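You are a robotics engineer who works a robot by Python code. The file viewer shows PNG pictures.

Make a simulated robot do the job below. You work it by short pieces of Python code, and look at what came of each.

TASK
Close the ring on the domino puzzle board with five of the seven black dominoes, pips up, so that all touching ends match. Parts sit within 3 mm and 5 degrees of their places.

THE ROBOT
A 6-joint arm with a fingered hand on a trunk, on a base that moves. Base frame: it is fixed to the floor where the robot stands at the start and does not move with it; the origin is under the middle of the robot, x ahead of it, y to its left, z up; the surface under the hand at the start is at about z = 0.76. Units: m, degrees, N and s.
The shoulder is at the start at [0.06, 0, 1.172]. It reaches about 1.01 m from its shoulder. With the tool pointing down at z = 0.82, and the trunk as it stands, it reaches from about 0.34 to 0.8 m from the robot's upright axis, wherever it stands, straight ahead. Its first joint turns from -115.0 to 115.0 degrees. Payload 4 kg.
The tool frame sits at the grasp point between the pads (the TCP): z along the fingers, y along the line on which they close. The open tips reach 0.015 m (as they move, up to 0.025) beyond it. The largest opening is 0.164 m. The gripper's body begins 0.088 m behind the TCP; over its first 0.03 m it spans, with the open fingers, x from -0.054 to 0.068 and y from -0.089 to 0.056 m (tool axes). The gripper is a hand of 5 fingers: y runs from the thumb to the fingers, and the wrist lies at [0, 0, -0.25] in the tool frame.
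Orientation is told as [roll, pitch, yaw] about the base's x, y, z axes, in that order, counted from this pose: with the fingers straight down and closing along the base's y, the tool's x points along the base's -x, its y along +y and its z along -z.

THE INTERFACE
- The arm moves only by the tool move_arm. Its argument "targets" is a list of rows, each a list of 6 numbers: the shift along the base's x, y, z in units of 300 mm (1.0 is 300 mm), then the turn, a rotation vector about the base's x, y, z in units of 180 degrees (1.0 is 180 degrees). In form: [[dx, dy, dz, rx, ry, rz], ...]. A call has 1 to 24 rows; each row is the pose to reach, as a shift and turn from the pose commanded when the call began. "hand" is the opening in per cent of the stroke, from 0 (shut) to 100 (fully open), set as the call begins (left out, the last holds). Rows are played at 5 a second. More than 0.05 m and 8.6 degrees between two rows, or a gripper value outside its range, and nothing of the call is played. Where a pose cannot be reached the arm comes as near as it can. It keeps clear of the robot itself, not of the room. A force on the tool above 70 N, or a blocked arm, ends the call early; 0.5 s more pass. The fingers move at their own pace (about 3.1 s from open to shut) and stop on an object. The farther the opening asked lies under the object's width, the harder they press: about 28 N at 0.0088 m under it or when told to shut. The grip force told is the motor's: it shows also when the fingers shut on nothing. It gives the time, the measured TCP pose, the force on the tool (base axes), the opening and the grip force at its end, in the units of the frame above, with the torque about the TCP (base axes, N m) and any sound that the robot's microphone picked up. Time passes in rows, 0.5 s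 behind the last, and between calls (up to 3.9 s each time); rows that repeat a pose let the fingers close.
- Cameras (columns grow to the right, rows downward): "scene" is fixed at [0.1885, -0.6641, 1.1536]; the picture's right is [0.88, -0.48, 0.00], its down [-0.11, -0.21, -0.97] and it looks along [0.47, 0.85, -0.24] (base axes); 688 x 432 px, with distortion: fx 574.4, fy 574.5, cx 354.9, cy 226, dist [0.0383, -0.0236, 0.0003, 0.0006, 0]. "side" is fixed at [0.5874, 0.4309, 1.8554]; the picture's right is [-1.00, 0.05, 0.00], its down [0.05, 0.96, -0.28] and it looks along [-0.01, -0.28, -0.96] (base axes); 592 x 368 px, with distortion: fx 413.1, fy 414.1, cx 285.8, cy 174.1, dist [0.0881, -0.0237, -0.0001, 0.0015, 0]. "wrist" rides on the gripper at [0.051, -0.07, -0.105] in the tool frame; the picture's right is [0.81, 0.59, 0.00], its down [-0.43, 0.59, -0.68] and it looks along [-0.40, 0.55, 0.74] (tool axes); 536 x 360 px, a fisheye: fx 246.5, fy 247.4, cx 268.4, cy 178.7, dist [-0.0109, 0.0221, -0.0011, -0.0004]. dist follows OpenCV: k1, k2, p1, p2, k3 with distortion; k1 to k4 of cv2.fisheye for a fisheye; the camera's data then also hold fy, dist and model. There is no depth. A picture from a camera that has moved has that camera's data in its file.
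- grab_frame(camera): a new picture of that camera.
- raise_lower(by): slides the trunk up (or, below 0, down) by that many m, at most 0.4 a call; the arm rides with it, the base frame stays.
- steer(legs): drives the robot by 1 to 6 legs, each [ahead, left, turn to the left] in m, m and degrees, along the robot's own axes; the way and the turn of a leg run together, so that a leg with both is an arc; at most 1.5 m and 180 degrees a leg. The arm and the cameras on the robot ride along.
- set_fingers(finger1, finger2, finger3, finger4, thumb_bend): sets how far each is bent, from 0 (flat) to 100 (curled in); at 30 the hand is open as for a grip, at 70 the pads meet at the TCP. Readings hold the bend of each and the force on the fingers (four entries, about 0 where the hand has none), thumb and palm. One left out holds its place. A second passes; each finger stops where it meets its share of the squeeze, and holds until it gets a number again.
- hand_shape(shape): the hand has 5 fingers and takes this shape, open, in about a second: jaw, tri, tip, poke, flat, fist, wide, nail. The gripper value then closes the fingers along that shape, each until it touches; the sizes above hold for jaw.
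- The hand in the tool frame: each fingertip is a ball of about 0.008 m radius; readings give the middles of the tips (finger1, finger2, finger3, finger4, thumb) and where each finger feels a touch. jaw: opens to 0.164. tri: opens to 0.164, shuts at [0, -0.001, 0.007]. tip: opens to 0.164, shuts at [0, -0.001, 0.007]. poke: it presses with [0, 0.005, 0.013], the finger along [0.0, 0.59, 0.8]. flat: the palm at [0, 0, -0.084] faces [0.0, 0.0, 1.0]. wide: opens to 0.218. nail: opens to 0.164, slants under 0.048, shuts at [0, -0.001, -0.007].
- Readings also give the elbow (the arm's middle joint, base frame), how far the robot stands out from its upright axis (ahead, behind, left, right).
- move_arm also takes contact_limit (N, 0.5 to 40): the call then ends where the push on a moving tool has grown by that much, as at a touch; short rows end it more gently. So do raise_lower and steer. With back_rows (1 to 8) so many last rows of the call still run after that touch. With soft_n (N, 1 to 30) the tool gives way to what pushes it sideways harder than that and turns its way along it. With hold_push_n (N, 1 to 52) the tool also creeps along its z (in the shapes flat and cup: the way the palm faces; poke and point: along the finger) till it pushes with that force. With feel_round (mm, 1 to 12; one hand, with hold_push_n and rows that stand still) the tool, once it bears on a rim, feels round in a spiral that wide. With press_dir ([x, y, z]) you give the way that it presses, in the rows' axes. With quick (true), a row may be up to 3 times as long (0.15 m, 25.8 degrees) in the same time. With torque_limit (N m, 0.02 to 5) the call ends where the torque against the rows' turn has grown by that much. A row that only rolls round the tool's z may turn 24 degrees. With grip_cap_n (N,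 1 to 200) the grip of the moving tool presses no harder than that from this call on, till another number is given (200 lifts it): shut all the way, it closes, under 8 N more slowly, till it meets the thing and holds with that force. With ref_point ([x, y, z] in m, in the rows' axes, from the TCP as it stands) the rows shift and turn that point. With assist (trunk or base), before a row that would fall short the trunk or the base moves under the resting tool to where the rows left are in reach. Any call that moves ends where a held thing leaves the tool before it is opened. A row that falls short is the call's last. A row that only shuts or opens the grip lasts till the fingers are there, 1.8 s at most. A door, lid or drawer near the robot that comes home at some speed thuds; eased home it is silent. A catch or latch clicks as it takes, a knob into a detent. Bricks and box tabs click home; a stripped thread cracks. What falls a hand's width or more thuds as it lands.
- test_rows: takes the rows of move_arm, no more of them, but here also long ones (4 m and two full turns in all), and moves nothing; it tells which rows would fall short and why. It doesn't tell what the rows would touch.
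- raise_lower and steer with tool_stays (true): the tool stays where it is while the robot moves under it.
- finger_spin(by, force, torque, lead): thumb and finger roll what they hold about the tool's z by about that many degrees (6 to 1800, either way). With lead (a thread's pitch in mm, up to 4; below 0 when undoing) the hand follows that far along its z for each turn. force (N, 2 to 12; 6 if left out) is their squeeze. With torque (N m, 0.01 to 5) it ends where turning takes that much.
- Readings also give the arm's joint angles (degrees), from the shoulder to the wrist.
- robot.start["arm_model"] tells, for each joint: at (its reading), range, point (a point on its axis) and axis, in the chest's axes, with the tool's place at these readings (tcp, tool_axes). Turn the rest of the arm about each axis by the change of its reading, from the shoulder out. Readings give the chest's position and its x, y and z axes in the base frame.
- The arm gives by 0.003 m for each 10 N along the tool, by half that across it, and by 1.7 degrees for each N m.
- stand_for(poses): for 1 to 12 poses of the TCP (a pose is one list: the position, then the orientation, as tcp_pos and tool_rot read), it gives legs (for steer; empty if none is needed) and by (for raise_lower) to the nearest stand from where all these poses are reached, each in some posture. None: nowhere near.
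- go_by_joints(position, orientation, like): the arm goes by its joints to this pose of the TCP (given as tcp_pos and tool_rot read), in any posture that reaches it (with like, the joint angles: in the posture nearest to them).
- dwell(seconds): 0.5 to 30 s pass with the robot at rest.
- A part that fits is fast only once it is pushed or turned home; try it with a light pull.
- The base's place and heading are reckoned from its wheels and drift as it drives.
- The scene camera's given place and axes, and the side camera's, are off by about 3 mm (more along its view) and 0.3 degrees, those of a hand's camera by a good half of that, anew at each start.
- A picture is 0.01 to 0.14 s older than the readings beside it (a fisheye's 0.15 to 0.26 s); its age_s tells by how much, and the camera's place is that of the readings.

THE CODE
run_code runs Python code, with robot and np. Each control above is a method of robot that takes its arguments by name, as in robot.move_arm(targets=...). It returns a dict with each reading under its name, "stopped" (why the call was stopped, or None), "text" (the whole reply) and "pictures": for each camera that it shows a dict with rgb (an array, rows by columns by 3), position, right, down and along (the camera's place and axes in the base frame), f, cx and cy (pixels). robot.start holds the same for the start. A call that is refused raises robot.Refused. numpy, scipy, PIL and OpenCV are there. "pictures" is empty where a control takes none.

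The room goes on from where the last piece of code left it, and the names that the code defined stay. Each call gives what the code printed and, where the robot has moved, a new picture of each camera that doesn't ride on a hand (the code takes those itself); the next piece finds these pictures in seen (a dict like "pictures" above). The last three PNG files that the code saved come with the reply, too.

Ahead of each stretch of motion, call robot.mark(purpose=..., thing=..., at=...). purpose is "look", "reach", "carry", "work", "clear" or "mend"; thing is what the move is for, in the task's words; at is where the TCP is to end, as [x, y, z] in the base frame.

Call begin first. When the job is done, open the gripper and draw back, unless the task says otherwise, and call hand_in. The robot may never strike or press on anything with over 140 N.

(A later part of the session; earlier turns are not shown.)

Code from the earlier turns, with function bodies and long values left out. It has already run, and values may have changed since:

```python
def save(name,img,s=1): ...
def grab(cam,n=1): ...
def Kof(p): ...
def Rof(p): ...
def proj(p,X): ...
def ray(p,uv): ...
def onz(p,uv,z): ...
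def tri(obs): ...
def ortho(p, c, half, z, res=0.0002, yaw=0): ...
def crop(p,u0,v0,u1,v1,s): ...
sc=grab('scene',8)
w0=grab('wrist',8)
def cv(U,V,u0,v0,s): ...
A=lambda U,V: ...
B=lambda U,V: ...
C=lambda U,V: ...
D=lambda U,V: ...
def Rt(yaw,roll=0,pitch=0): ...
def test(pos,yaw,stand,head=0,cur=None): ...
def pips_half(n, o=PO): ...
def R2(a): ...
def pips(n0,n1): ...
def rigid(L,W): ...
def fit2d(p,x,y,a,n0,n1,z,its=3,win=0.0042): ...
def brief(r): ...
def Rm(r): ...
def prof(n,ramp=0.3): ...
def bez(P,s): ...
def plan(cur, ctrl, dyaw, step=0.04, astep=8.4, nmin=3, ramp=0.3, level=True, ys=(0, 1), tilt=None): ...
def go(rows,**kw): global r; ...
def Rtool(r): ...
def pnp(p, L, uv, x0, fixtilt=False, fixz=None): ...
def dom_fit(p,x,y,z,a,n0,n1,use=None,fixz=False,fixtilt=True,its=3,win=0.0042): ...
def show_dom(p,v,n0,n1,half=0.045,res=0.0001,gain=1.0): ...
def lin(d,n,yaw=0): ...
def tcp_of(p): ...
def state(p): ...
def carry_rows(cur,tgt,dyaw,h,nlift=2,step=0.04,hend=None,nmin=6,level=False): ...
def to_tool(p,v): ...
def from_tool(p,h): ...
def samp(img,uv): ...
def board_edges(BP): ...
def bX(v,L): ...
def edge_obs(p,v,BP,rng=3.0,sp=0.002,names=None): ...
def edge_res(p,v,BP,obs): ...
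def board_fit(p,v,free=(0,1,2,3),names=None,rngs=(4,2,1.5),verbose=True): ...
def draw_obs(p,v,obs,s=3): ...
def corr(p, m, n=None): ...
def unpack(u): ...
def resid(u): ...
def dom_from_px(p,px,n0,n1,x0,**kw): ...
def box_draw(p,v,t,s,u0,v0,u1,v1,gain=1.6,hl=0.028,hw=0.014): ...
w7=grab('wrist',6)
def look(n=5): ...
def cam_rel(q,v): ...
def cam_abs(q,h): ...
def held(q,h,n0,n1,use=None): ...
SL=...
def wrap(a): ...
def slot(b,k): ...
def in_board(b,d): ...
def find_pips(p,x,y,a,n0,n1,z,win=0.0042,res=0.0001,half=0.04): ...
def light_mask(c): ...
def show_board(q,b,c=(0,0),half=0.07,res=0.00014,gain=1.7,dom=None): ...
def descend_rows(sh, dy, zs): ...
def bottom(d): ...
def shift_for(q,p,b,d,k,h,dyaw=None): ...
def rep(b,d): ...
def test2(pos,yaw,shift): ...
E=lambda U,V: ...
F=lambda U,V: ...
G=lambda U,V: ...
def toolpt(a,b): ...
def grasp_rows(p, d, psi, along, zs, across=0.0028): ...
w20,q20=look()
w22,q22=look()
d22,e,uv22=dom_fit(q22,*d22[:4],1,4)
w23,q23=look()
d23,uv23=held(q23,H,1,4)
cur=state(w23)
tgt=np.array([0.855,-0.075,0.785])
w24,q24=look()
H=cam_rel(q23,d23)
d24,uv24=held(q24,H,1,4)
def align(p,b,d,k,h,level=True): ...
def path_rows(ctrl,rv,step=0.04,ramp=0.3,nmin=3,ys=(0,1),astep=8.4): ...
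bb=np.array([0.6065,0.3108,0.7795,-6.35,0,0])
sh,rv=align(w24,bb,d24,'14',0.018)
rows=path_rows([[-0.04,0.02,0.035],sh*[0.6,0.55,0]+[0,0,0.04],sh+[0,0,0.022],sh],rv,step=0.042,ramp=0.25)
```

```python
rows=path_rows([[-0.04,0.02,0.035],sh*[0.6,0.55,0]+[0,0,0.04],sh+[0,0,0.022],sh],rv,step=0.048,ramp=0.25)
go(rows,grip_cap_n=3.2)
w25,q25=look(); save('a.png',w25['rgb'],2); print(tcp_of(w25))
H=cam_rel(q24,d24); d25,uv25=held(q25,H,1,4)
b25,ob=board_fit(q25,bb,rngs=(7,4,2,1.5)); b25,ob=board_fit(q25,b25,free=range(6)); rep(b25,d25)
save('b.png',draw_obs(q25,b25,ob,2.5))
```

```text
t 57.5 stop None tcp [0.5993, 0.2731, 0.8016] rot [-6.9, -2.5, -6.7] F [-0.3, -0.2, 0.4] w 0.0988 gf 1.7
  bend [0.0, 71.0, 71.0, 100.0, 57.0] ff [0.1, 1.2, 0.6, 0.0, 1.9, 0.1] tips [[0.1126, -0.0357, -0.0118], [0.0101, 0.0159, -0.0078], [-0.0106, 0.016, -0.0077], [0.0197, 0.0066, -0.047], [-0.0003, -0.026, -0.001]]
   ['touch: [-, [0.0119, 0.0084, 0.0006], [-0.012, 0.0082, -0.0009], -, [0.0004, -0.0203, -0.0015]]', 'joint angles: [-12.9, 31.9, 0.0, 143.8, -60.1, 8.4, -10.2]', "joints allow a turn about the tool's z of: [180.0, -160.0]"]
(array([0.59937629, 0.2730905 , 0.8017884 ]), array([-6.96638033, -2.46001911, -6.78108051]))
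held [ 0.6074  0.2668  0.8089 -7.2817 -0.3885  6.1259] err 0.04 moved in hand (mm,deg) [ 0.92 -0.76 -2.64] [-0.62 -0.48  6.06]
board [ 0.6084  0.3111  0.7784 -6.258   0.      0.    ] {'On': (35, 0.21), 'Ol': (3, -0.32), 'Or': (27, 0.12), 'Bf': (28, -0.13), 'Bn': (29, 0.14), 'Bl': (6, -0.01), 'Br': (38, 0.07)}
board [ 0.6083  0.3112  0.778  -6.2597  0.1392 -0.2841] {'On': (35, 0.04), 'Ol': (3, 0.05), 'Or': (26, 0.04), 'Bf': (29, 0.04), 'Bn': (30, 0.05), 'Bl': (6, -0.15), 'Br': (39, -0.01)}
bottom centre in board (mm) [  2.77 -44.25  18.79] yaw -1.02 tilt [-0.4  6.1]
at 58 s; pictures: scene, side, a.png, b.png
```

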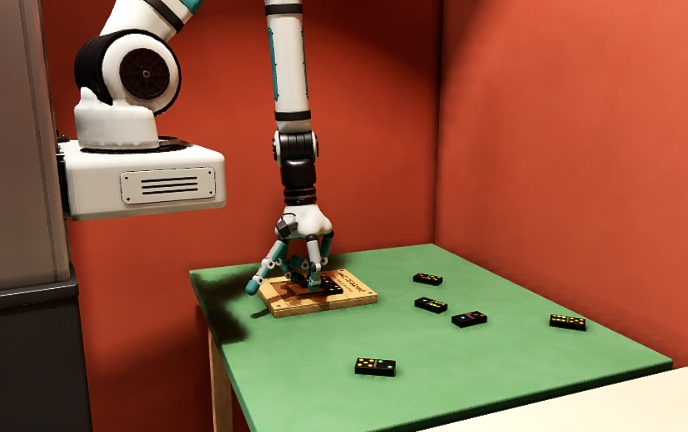

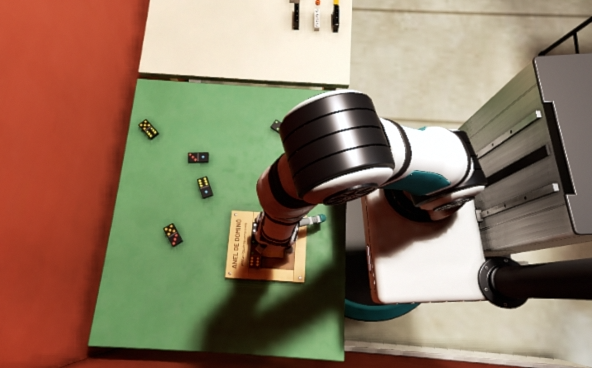

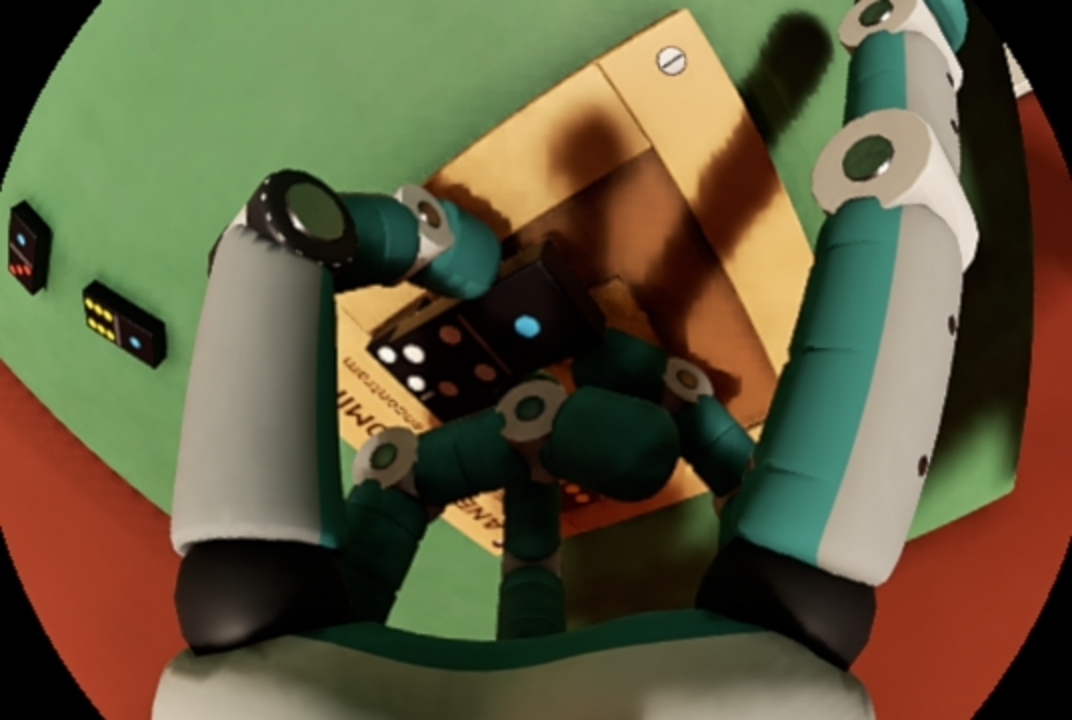

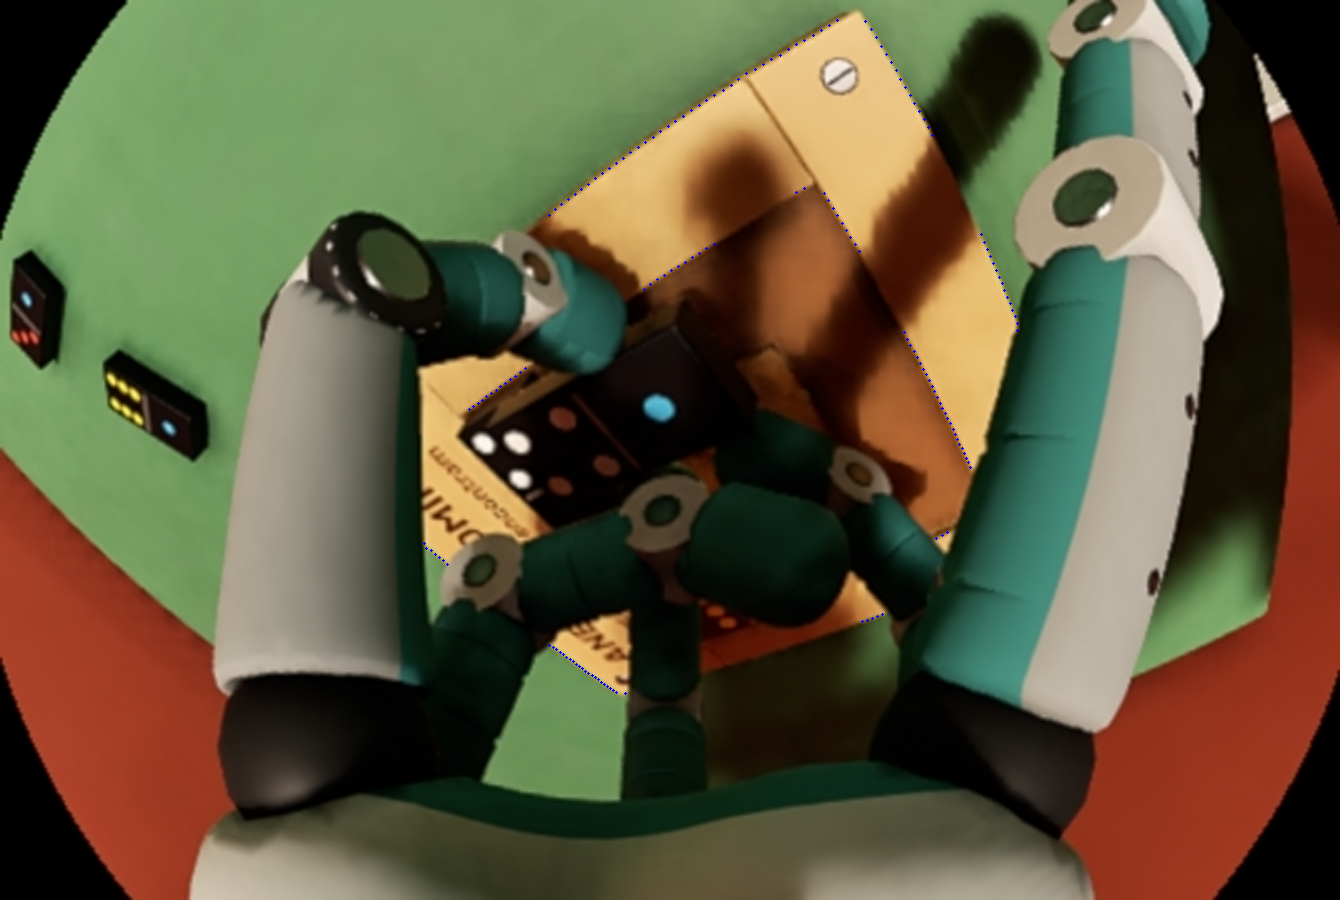

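```python
w25,q25=look(); d25,uv25=held(q25,cam_rel(q25,d25),1,4); b25,ob=board_fit(q25,b25,free=range(6),verbose=False); rep(b25,d25); print(tcp_of(w25))
SL['14']=(-0.0008,-0.0428,0)
sh,rv=align(w25,b25,d25,'14',0.006,level=False); print(sh,np.degrees(rv))
rows=descend_rows(sh,np.degrees(rv[2]),[0.15,0.45,0.8,1.0,1.0])
print(robot.test_rows(targets=rows)['text'][:150])
go(rows)
w26,q26=look(); save('a.png',w26['rgb'],2); print(tcp_of(w26))
H=cam_rel(q25,d25); d26,uv26=held(q26,H,1,4)
b26,ob=board_fit(q26,b25,free=range(6)); rep(b26,d26)
save('b.png',show_board(q26,b26,c=(0.0,-0.035),half=0.06,res=0.00012))
```

```text
held [ 0.6074  0.2668  0.8089 -7.2707 -0.4131  6.156 ] err 0.04 moved in hand (mm,deg) [ 0.01 -0.01  0.02] [ 0.01 -0.02  0.03]
bottom centre in board (mm) [  2.75 -44.27  18.82] yaw -1.01 tilt [-0.4  6.2]
(array([0.59937629, 0.2730905 , 0.8017884 ]), array([-6.96638033, -2.46001911, -6.78108051]))
[-0.0033845   0.00176162 -0.01283274] [0.         0.         1.01159346]
every row is in reach
fingertips at the last pose, as now bent (base frame): [[0.479, 0.25, 0.799], [0.585, 0.291, 0.794], [0.607, 0.289, 0.795], [0.5
t 58.8 stop None tcp [0.5949, 0.2744, 0.7892] rot [-7.0, -2.4, -5.6] F [0.5, 0.1, -1.1] w 0.0988 gf 1.0
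  bend [0.0, 71.0, 71.0, 100.0, 58.0] ff [0.1, 1.0, 0.6, 0.1, 1.5, 0.1] tips [[0.1126, -0.0357, -0.0118], [0.0101, 0.0159, -0.0078], [-0.0109, 0.0151, -0.0076], [0.0197, 0.0066, -0.047], [0.0003, -0.0262, -0.0009]]
   ['touch: [-, [0.0118, 0.0086, -0.0012], [-0.0121, 0.0087, -0.0007], -, [0.0, -0.0204, -0.0023]]', 'joint angles: [-13.2, 34.6, 0.0, 143.2, -74.1, 7.7, 3.1]', "joints allow a turn about the tool's z of: [170.0, -180.0]"]
(array([0.59578719, 0.27313441, 0.79004872]), array([-7.12266947, -2.37198957, -5.63918594]))
held [ 0.6037  0.2668  0.7975 -5.897  -0.0231  6.4248] err 0.05 moved in hand (mm,deg) [-0.25 -0.21  0.28] [0.26 0.55 0.18]
board [ 0.6076  0.3117  0.7798 -6.0953  0.0129 -0.3036] {'Of': (1, 1.17), 'On': (31, 0.07), 'Ol': (5, -0.01), 'Or': (32, -0.03), 'Bf': (28, 0.02), 'Bn': (24, 0.08), 'Bl': (11, 0.11), 'Br': (26, -0.06)}
bottom centre in board (mm) [ -0.5  -45.09   5.48] yaw 0.2 tilt [-0.   6.4]
at 59 s; pictures: scene, side, a.png, b.png
```

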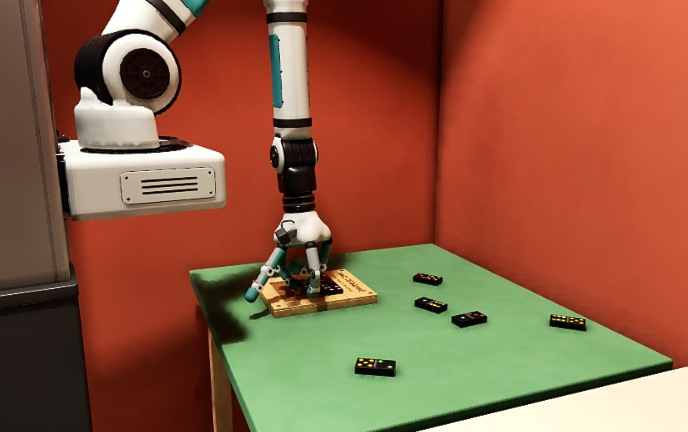

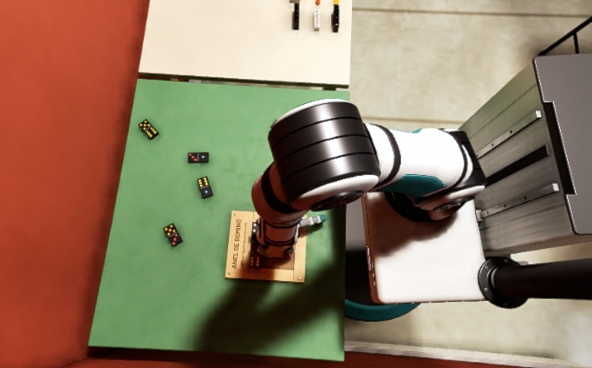

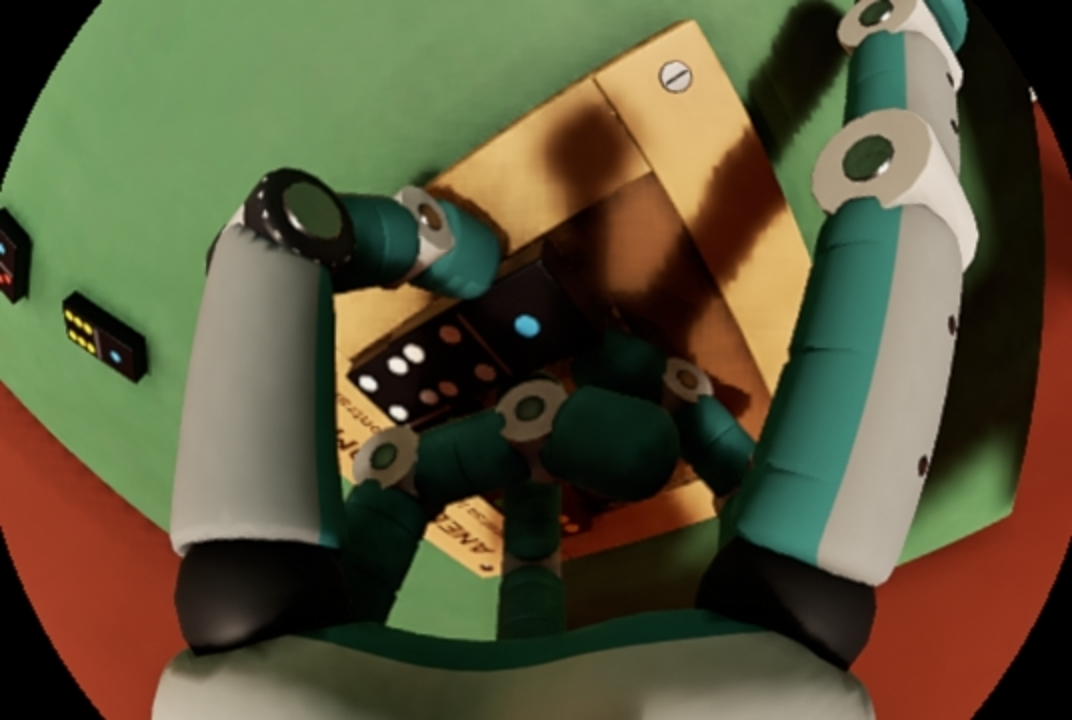

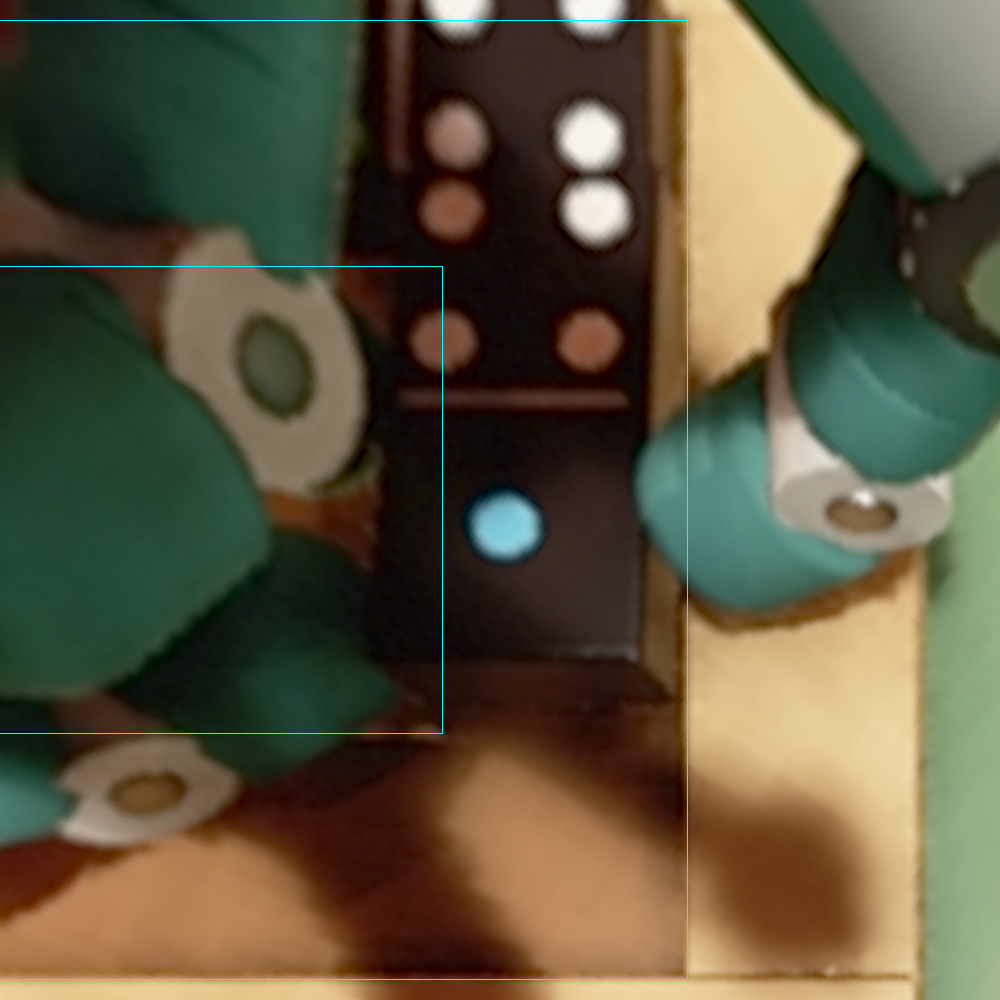

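```python
SL['14']=(-0.0002,-0.0428,0)
sh,rv=align(w26,b26,d26,'14',0.0042,level=False); print(sh,np.degrees(rv))
go([[sh[0]/0.3,sh[1]/0.3,sh[2]/0.3,0,0,0]]*2)
w27,q27=look(); save('a.png',w27['rgb'],2); print(tcp_of(w27))
H=cam_rel(q26,d26); d27,uv27=held(q27,H,1,4)
b27,ob=board_fit(q27,b26,free=range(6)); rep(b27,d27)
save('b.png',show_board(q27,b27,c=(0.0,-0.035),half=0.06,res=0.00012))
```

```text
[ 0.00058741  0.00226752 -0.00127442] [ 0.         0.        -0.1982998]
t 59.3 stop None tcp [0.5962, 0.2761, 0.788] rot [-7.0, -2.4, -5.6] F [0.5, 0.2, -0.1] w 0.0988 gf 1.8
  bend [0.0, 71.0, 71.0, 100.0, 57.0] ff [0.0, 1.1, 0.7, 0.1, 1.9, 0.1] tips [[0.1126, -0.0357, -0.0118], [0.0101, 0.0159, -0.0078], [-0.0109, 0.0155, -0.0072], [0.0197, 0.0066, -0.047], [0.0005, -0.0255, -0.0009]]
   ['touch: [-, [0.0112, 0.0088, 0.0], [-0.0116, 0.0076, -0.0018], -, [0.0008, -0.0208, -0.0022]]', 'joint angles: [-13.6, 34.9, 0.0, 143.1, -75.1, 7.7, 4.5]', "joints allow a turn about the tool's z of: [170.0, -180.0]"]
(array([0.59708797, 0.2761066 , 0.78817073]), array([-7.14092469, -2.32144897, -5.63843502]))
held [ 0.6051  0.2699  0.7957 -6.1139 -1.0799  6.9457] err 0.09 moved in hand (mm,deg) [0.11 0.17 0.06] [-0.21 -1.04  0.47]
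board [ 0.6085  0.3127  0.7794 -6.094   0.1357 -0.1523] {'On': (31, 0.06), 'Ol': (6, -0.02), 'Or': (30, -0.01), 'Bf': (27, -0.0), 'Bn': (25, 0.07), 'Bl': (12, 0.03), 'Br': (32, -0.03)}
bottom centre in board (mm) [ -0.28 -43.14   4.12] yaw -0.02 tilt [-1.1  6.9]
at 59 s; pictures: scene, side, a.png, b.png
```

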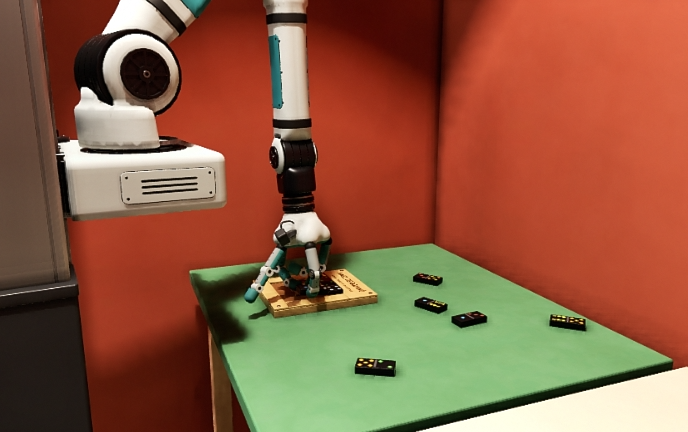

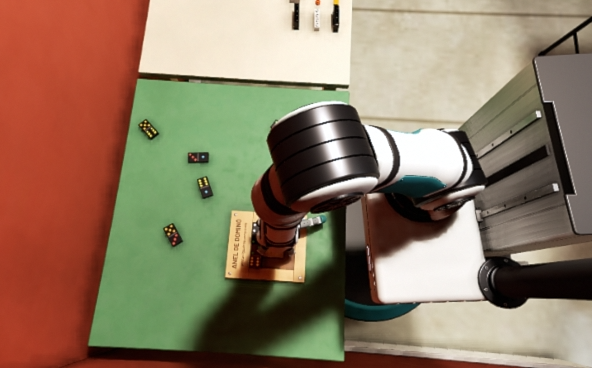

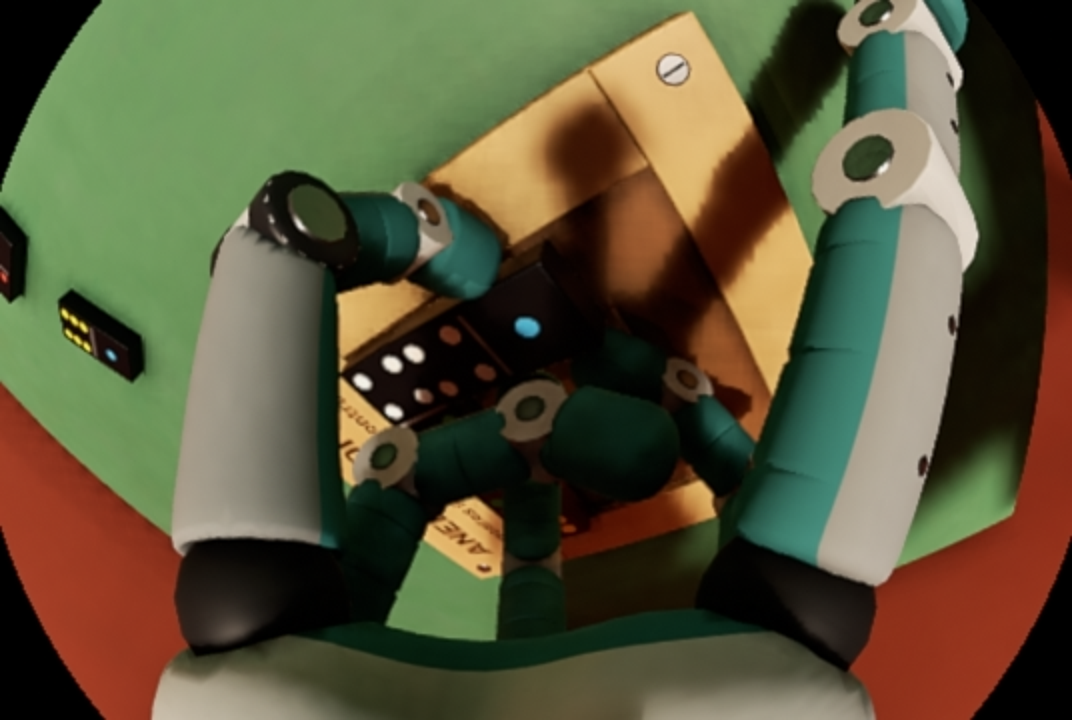

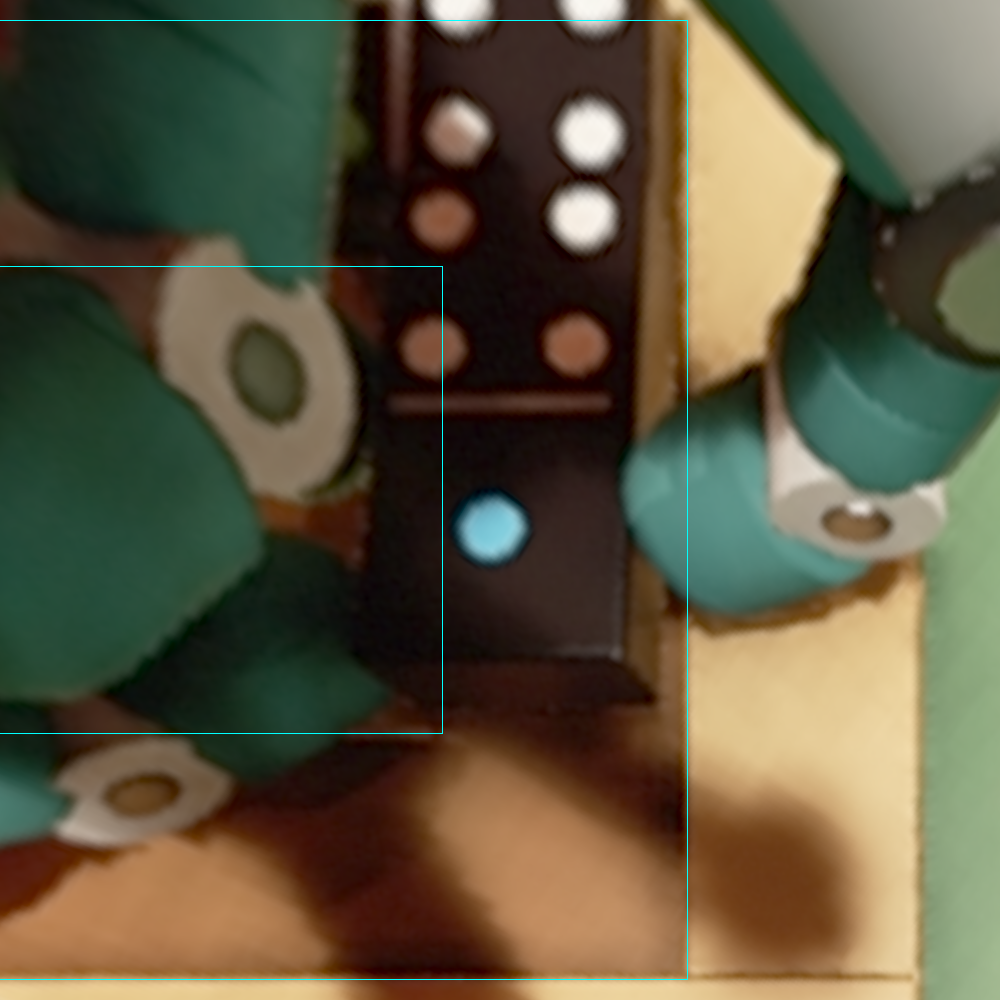

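```python
go([[0.0002/0.3,0.0004/0.3,z/0.3,0,0,0] for z in (-0.0015,-0.003,-0.0045,-0.0055,-0.0065)],contact_limit=2.5)
w28,q28=look(); save('a.png',w28['rgb'],2); print(tcp_of(w28))
H=cam_rel(q27,d27); d28,uv28=held(q28,H,1,4)
b28,ob=board_fit(q28,b27,free=range(6)); rep(b28,d28)
save('b.png',show_board(q28,b28,c=(0.0,-0.035),half=0.06,res=0.00012))
```

```text
t 61.0 stop stopped in row 5: the force on the tool changed by as much as was asked; the commanded pose now lies on the row's line, as far along as the tool got tcp [0.5971, 0.2759, 0.7823] rot [-7.1, -2.4, -5.6] F [-0.9, -0.1, 0.5] w 0.0988 gf 1.9
  bend [0.0, 71.0, 71.0, 100.0, 58.0] ff [0.0, 1.3, 0.6, 0.0, 2.7, 0.0] tips [[0.1126, -0.0357, -0.0118], [0.0114, 0.0156, -0.008], [-0.0109, 0.0149, -0.0081], [0.0197, 0.0066, -0.047], [0.0, -0.0269, -0.0016]]
   ['touch: [-, [0.0124, 0.0082, -0.001], [-0.0121, 0.0072, -0.001], -, [0.0011, -0.0205, 0.001]]', 'joint angles: [-13.6, 35.9, 0.0, 142.7, -79.4, 7.5, 8.8]', "joints allow a turn about the tool's z of: [160.0, -190.0]", "stopped in row 5: the force on the tool changed by as much as was asked; the commanded pose now lies on the row's line, as far along as the tool got"]
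(array([0.59564531, 0.27573177, 0.78342025]), array([-7.06809775, -2.29210353, -5.75089359]))
held [ 0.6039  0.2698  0.7907 -5.9458 -2.4959  5.3339] err 0.04 moved in hand (mm,deg) [ 0.19  0.26 -0.22] [ 0.27 -1.49 -1.64]
board [ 0.6068  0.3121  0.7793 -6.2271  0.2319 -0.1529] {'Of': (1, 0.66), 'On': (29, 0.05), 'Ol': (5, -0.1), 'Or': (30, -0.01), 'Bf': (25, -0.0), 'Bn': (23, 0.05), 'Bl': (11, 0.02), 'Br': (32, -0.01)}
bottom centre in board (mm) [  0.53 -42.97  -0.74] yaw 0.28 tilt [-2.5  5.3]
at 61 s; pictures: scene, side, a.png, b.png
```

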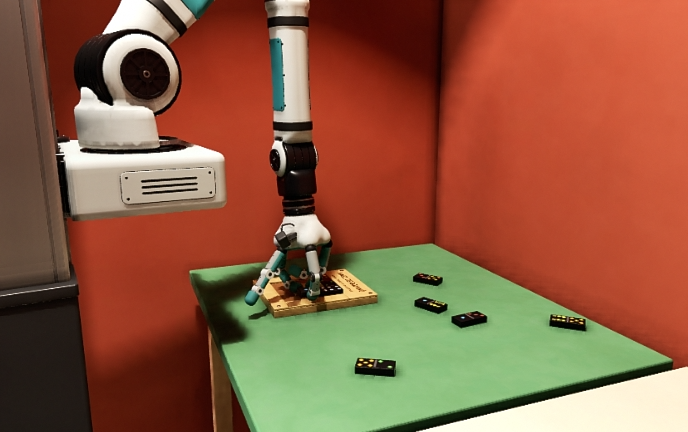

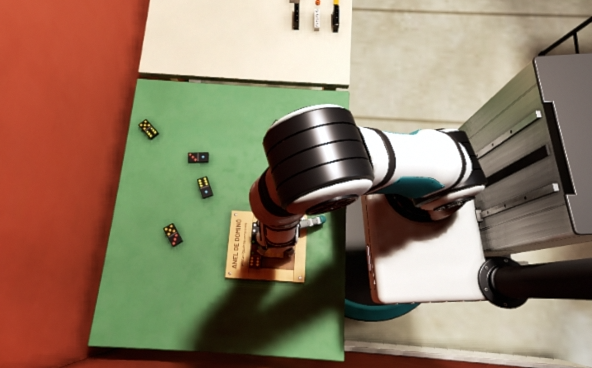

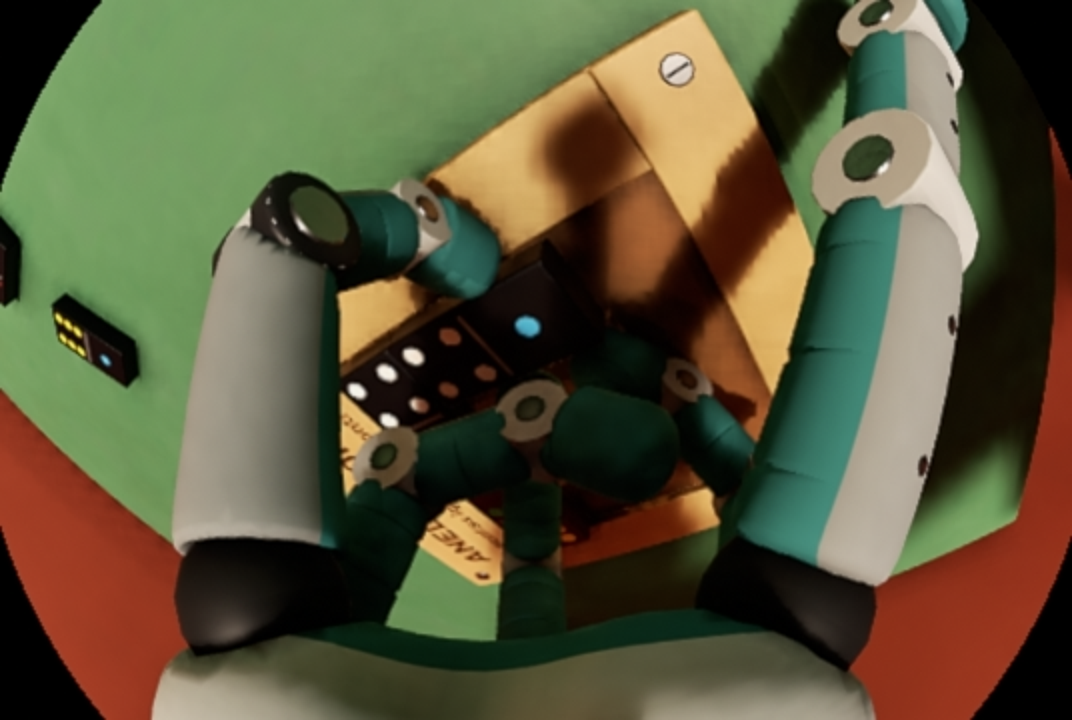

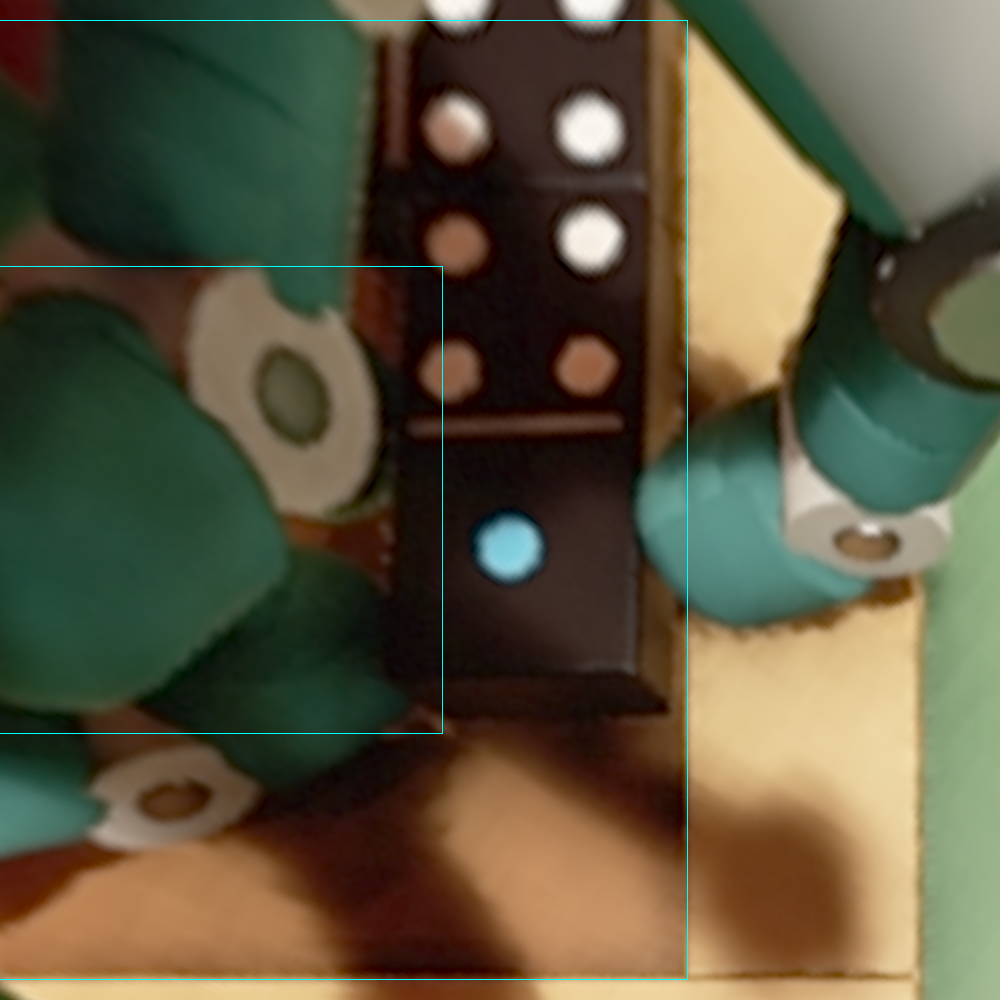

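```python
robot.mark(purpose='clear',thing='black domino 4-1',at=[0.596,0.276,0.812])
go([[0,0,z/0.3,0,0,0] for z in (0.0003,0.0007,0.0015,0.004,0.011,0.021,0.030)],hand=24)
w29,q29=look(); save('a.png',w29['rgb'],2); print(tcp_of(w29))
b29,ob=board_fit(q29,b28,free=range(6))
X=bX(b29,[0,-0.0428,0.009])[0]
save('b.png',show_dom(q29,[*X,b29[3]],1,4,gain=1.8))
s1=grab('scene',6); save('c.png',crop(s1,245,235,385,325,8))
```

```text
t 62.9 stop None tcp [0.5964, 0.2764, 0.8119] rot [-7.0, -2.4, -5.7] F [-0.2, 0.2, -0.2] w 0.0393 gf 0.1
  bend [0.0, 65.0, 65.0, 0.0, 54.0] ff [0.1, 0.1, 0.0, 0.0, 0.0, 0.0] tips [[0.1126, -0.0357, -0.0118], [0.0161, 0.0232, -0.0074], [-0.017, 0.0218, -0.0074], [-0.1138, -0.0369, -0.0115], [-0.0002, -0.0273, -0.0085]]
   ['joint angles: [-13.7, 29.7, 0.0, 144.6, -52.6, 9.3, -18.1]', "joints allow a turn about the tool's z of: [190.0, -160.0]"]
(array([0.59744586, 0.27699018, 0.81174785]), array([-7.10313928, -2.3537152 , -5.62750298]))
board [ 0.608   0.3129  0.7793 -6.1016  0.0259 -0.1771] {'In': (1, -0.39), 'On': (42, 0.07), 'Ol': (6, 0.15), 'Or': (21, 0.07), 'Bf': (58, -0.02), 'Bn': (35, 0.07), 'Bl': (12, -0.15), 'Br': (41, 0.01)}
at 63 s; pictures: scene, side, a.png, b.png, c.png
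```

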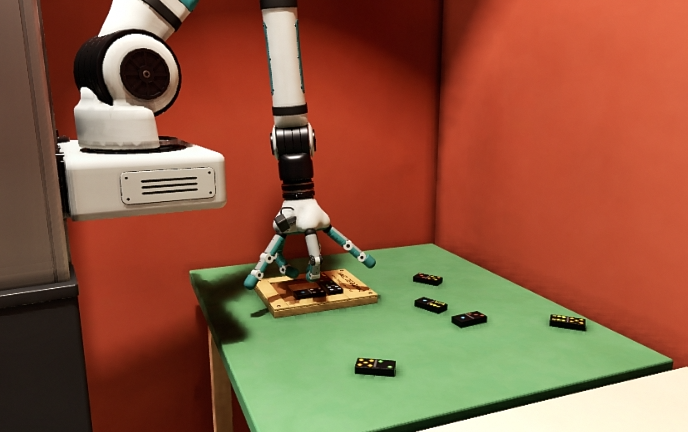

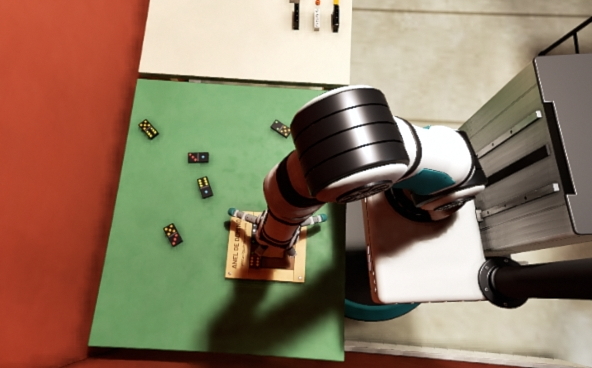

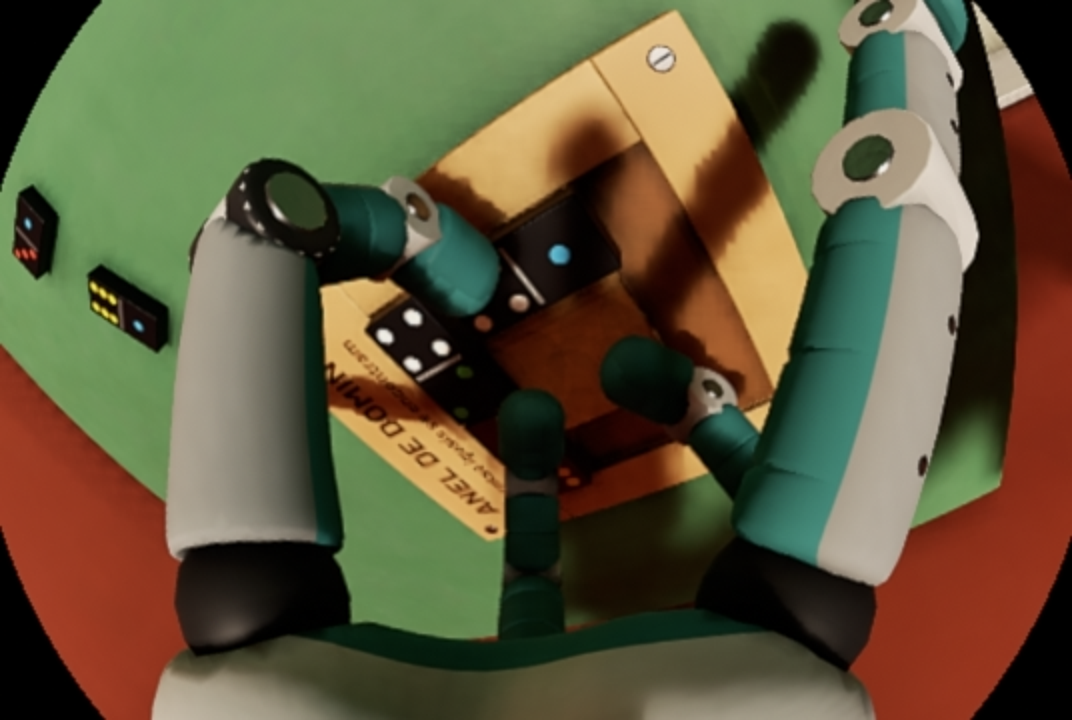

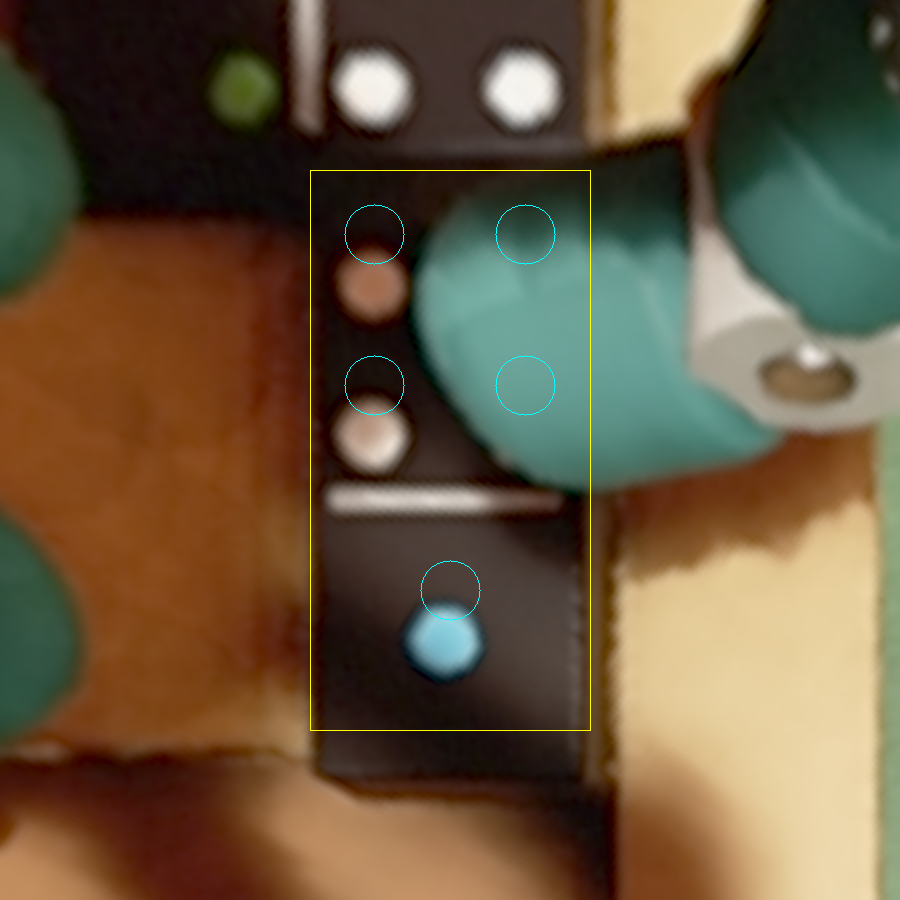

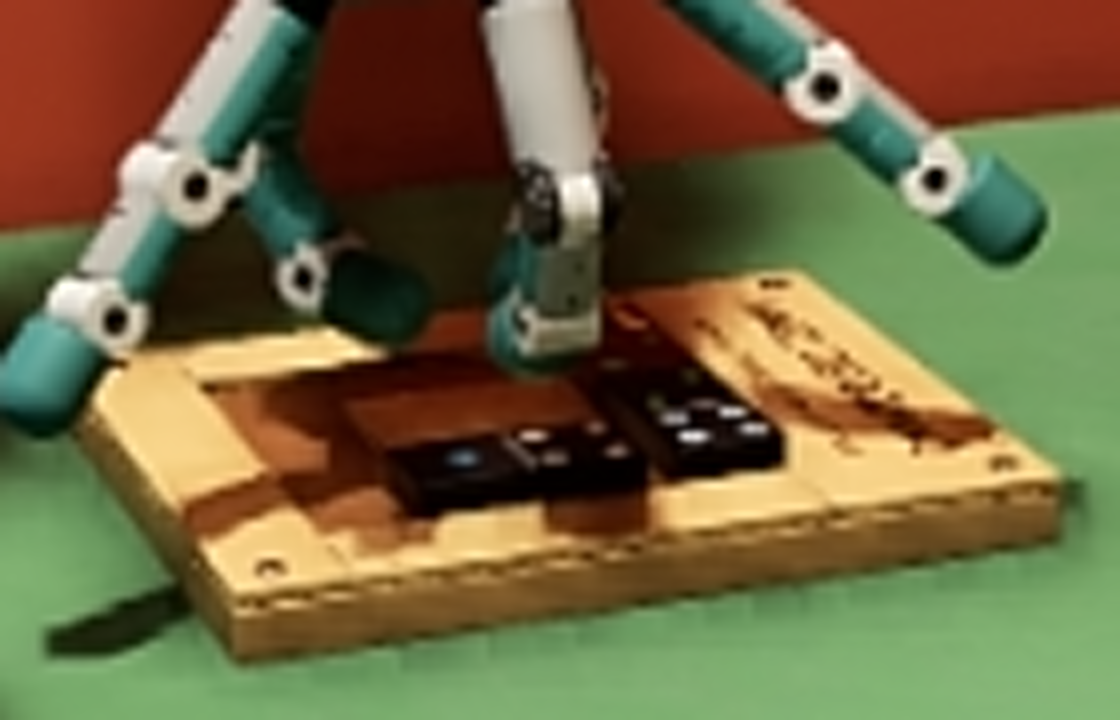

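```python
X=bX(b29,[-0.005,-0.0425,0.009])[0]
d,e,_=dom_fit(q29,*X,b29[3],1,4,use=[0,2,4]); rep(b29,d)
X=bX(b29,[0.043,-0.028,0.009])[0]
d,e,_=dom_fit(q29,*X,b29[3]-90,2,4); rep(b29,d); print(e)
d65,e,_=dom_fit(q20,0.944,-0.029,0.7735,-50.3,6,5,fixz=True,its=1); 
save('a.png',ortho(q20,[0.944,-0.029],0.045,0.7737,res=0.0001,yaw=-50.3))
def enh(im):
    g=im[:,:,0]; lo,hi=np.percentile(g,[3,70]); return np.clip((im-lo*0.8)/(hi-lo*0.8)*160,0,255)
save('b.png',np.hstack([enh(crop(w0,160,240,200,310,10)),enh(crop(w7,65,270,105,340,10)),enh(crop(sc,417,180,457,250,10))]))
save('c.png',crop(s1,245,190,385,300,8))
```

```text
bottom centre in board (mm) [ -4.8  -42.23  -3.9 ] yaw -0.45 tilt [0. 0.]
bottom centre in board (mm) [ 43.8  -28.41  -3.87] yaw -89.61 tilt [0. 0.]
0.07291089048884554
at 63 s; pictures: a.png, b.png, c.png
```

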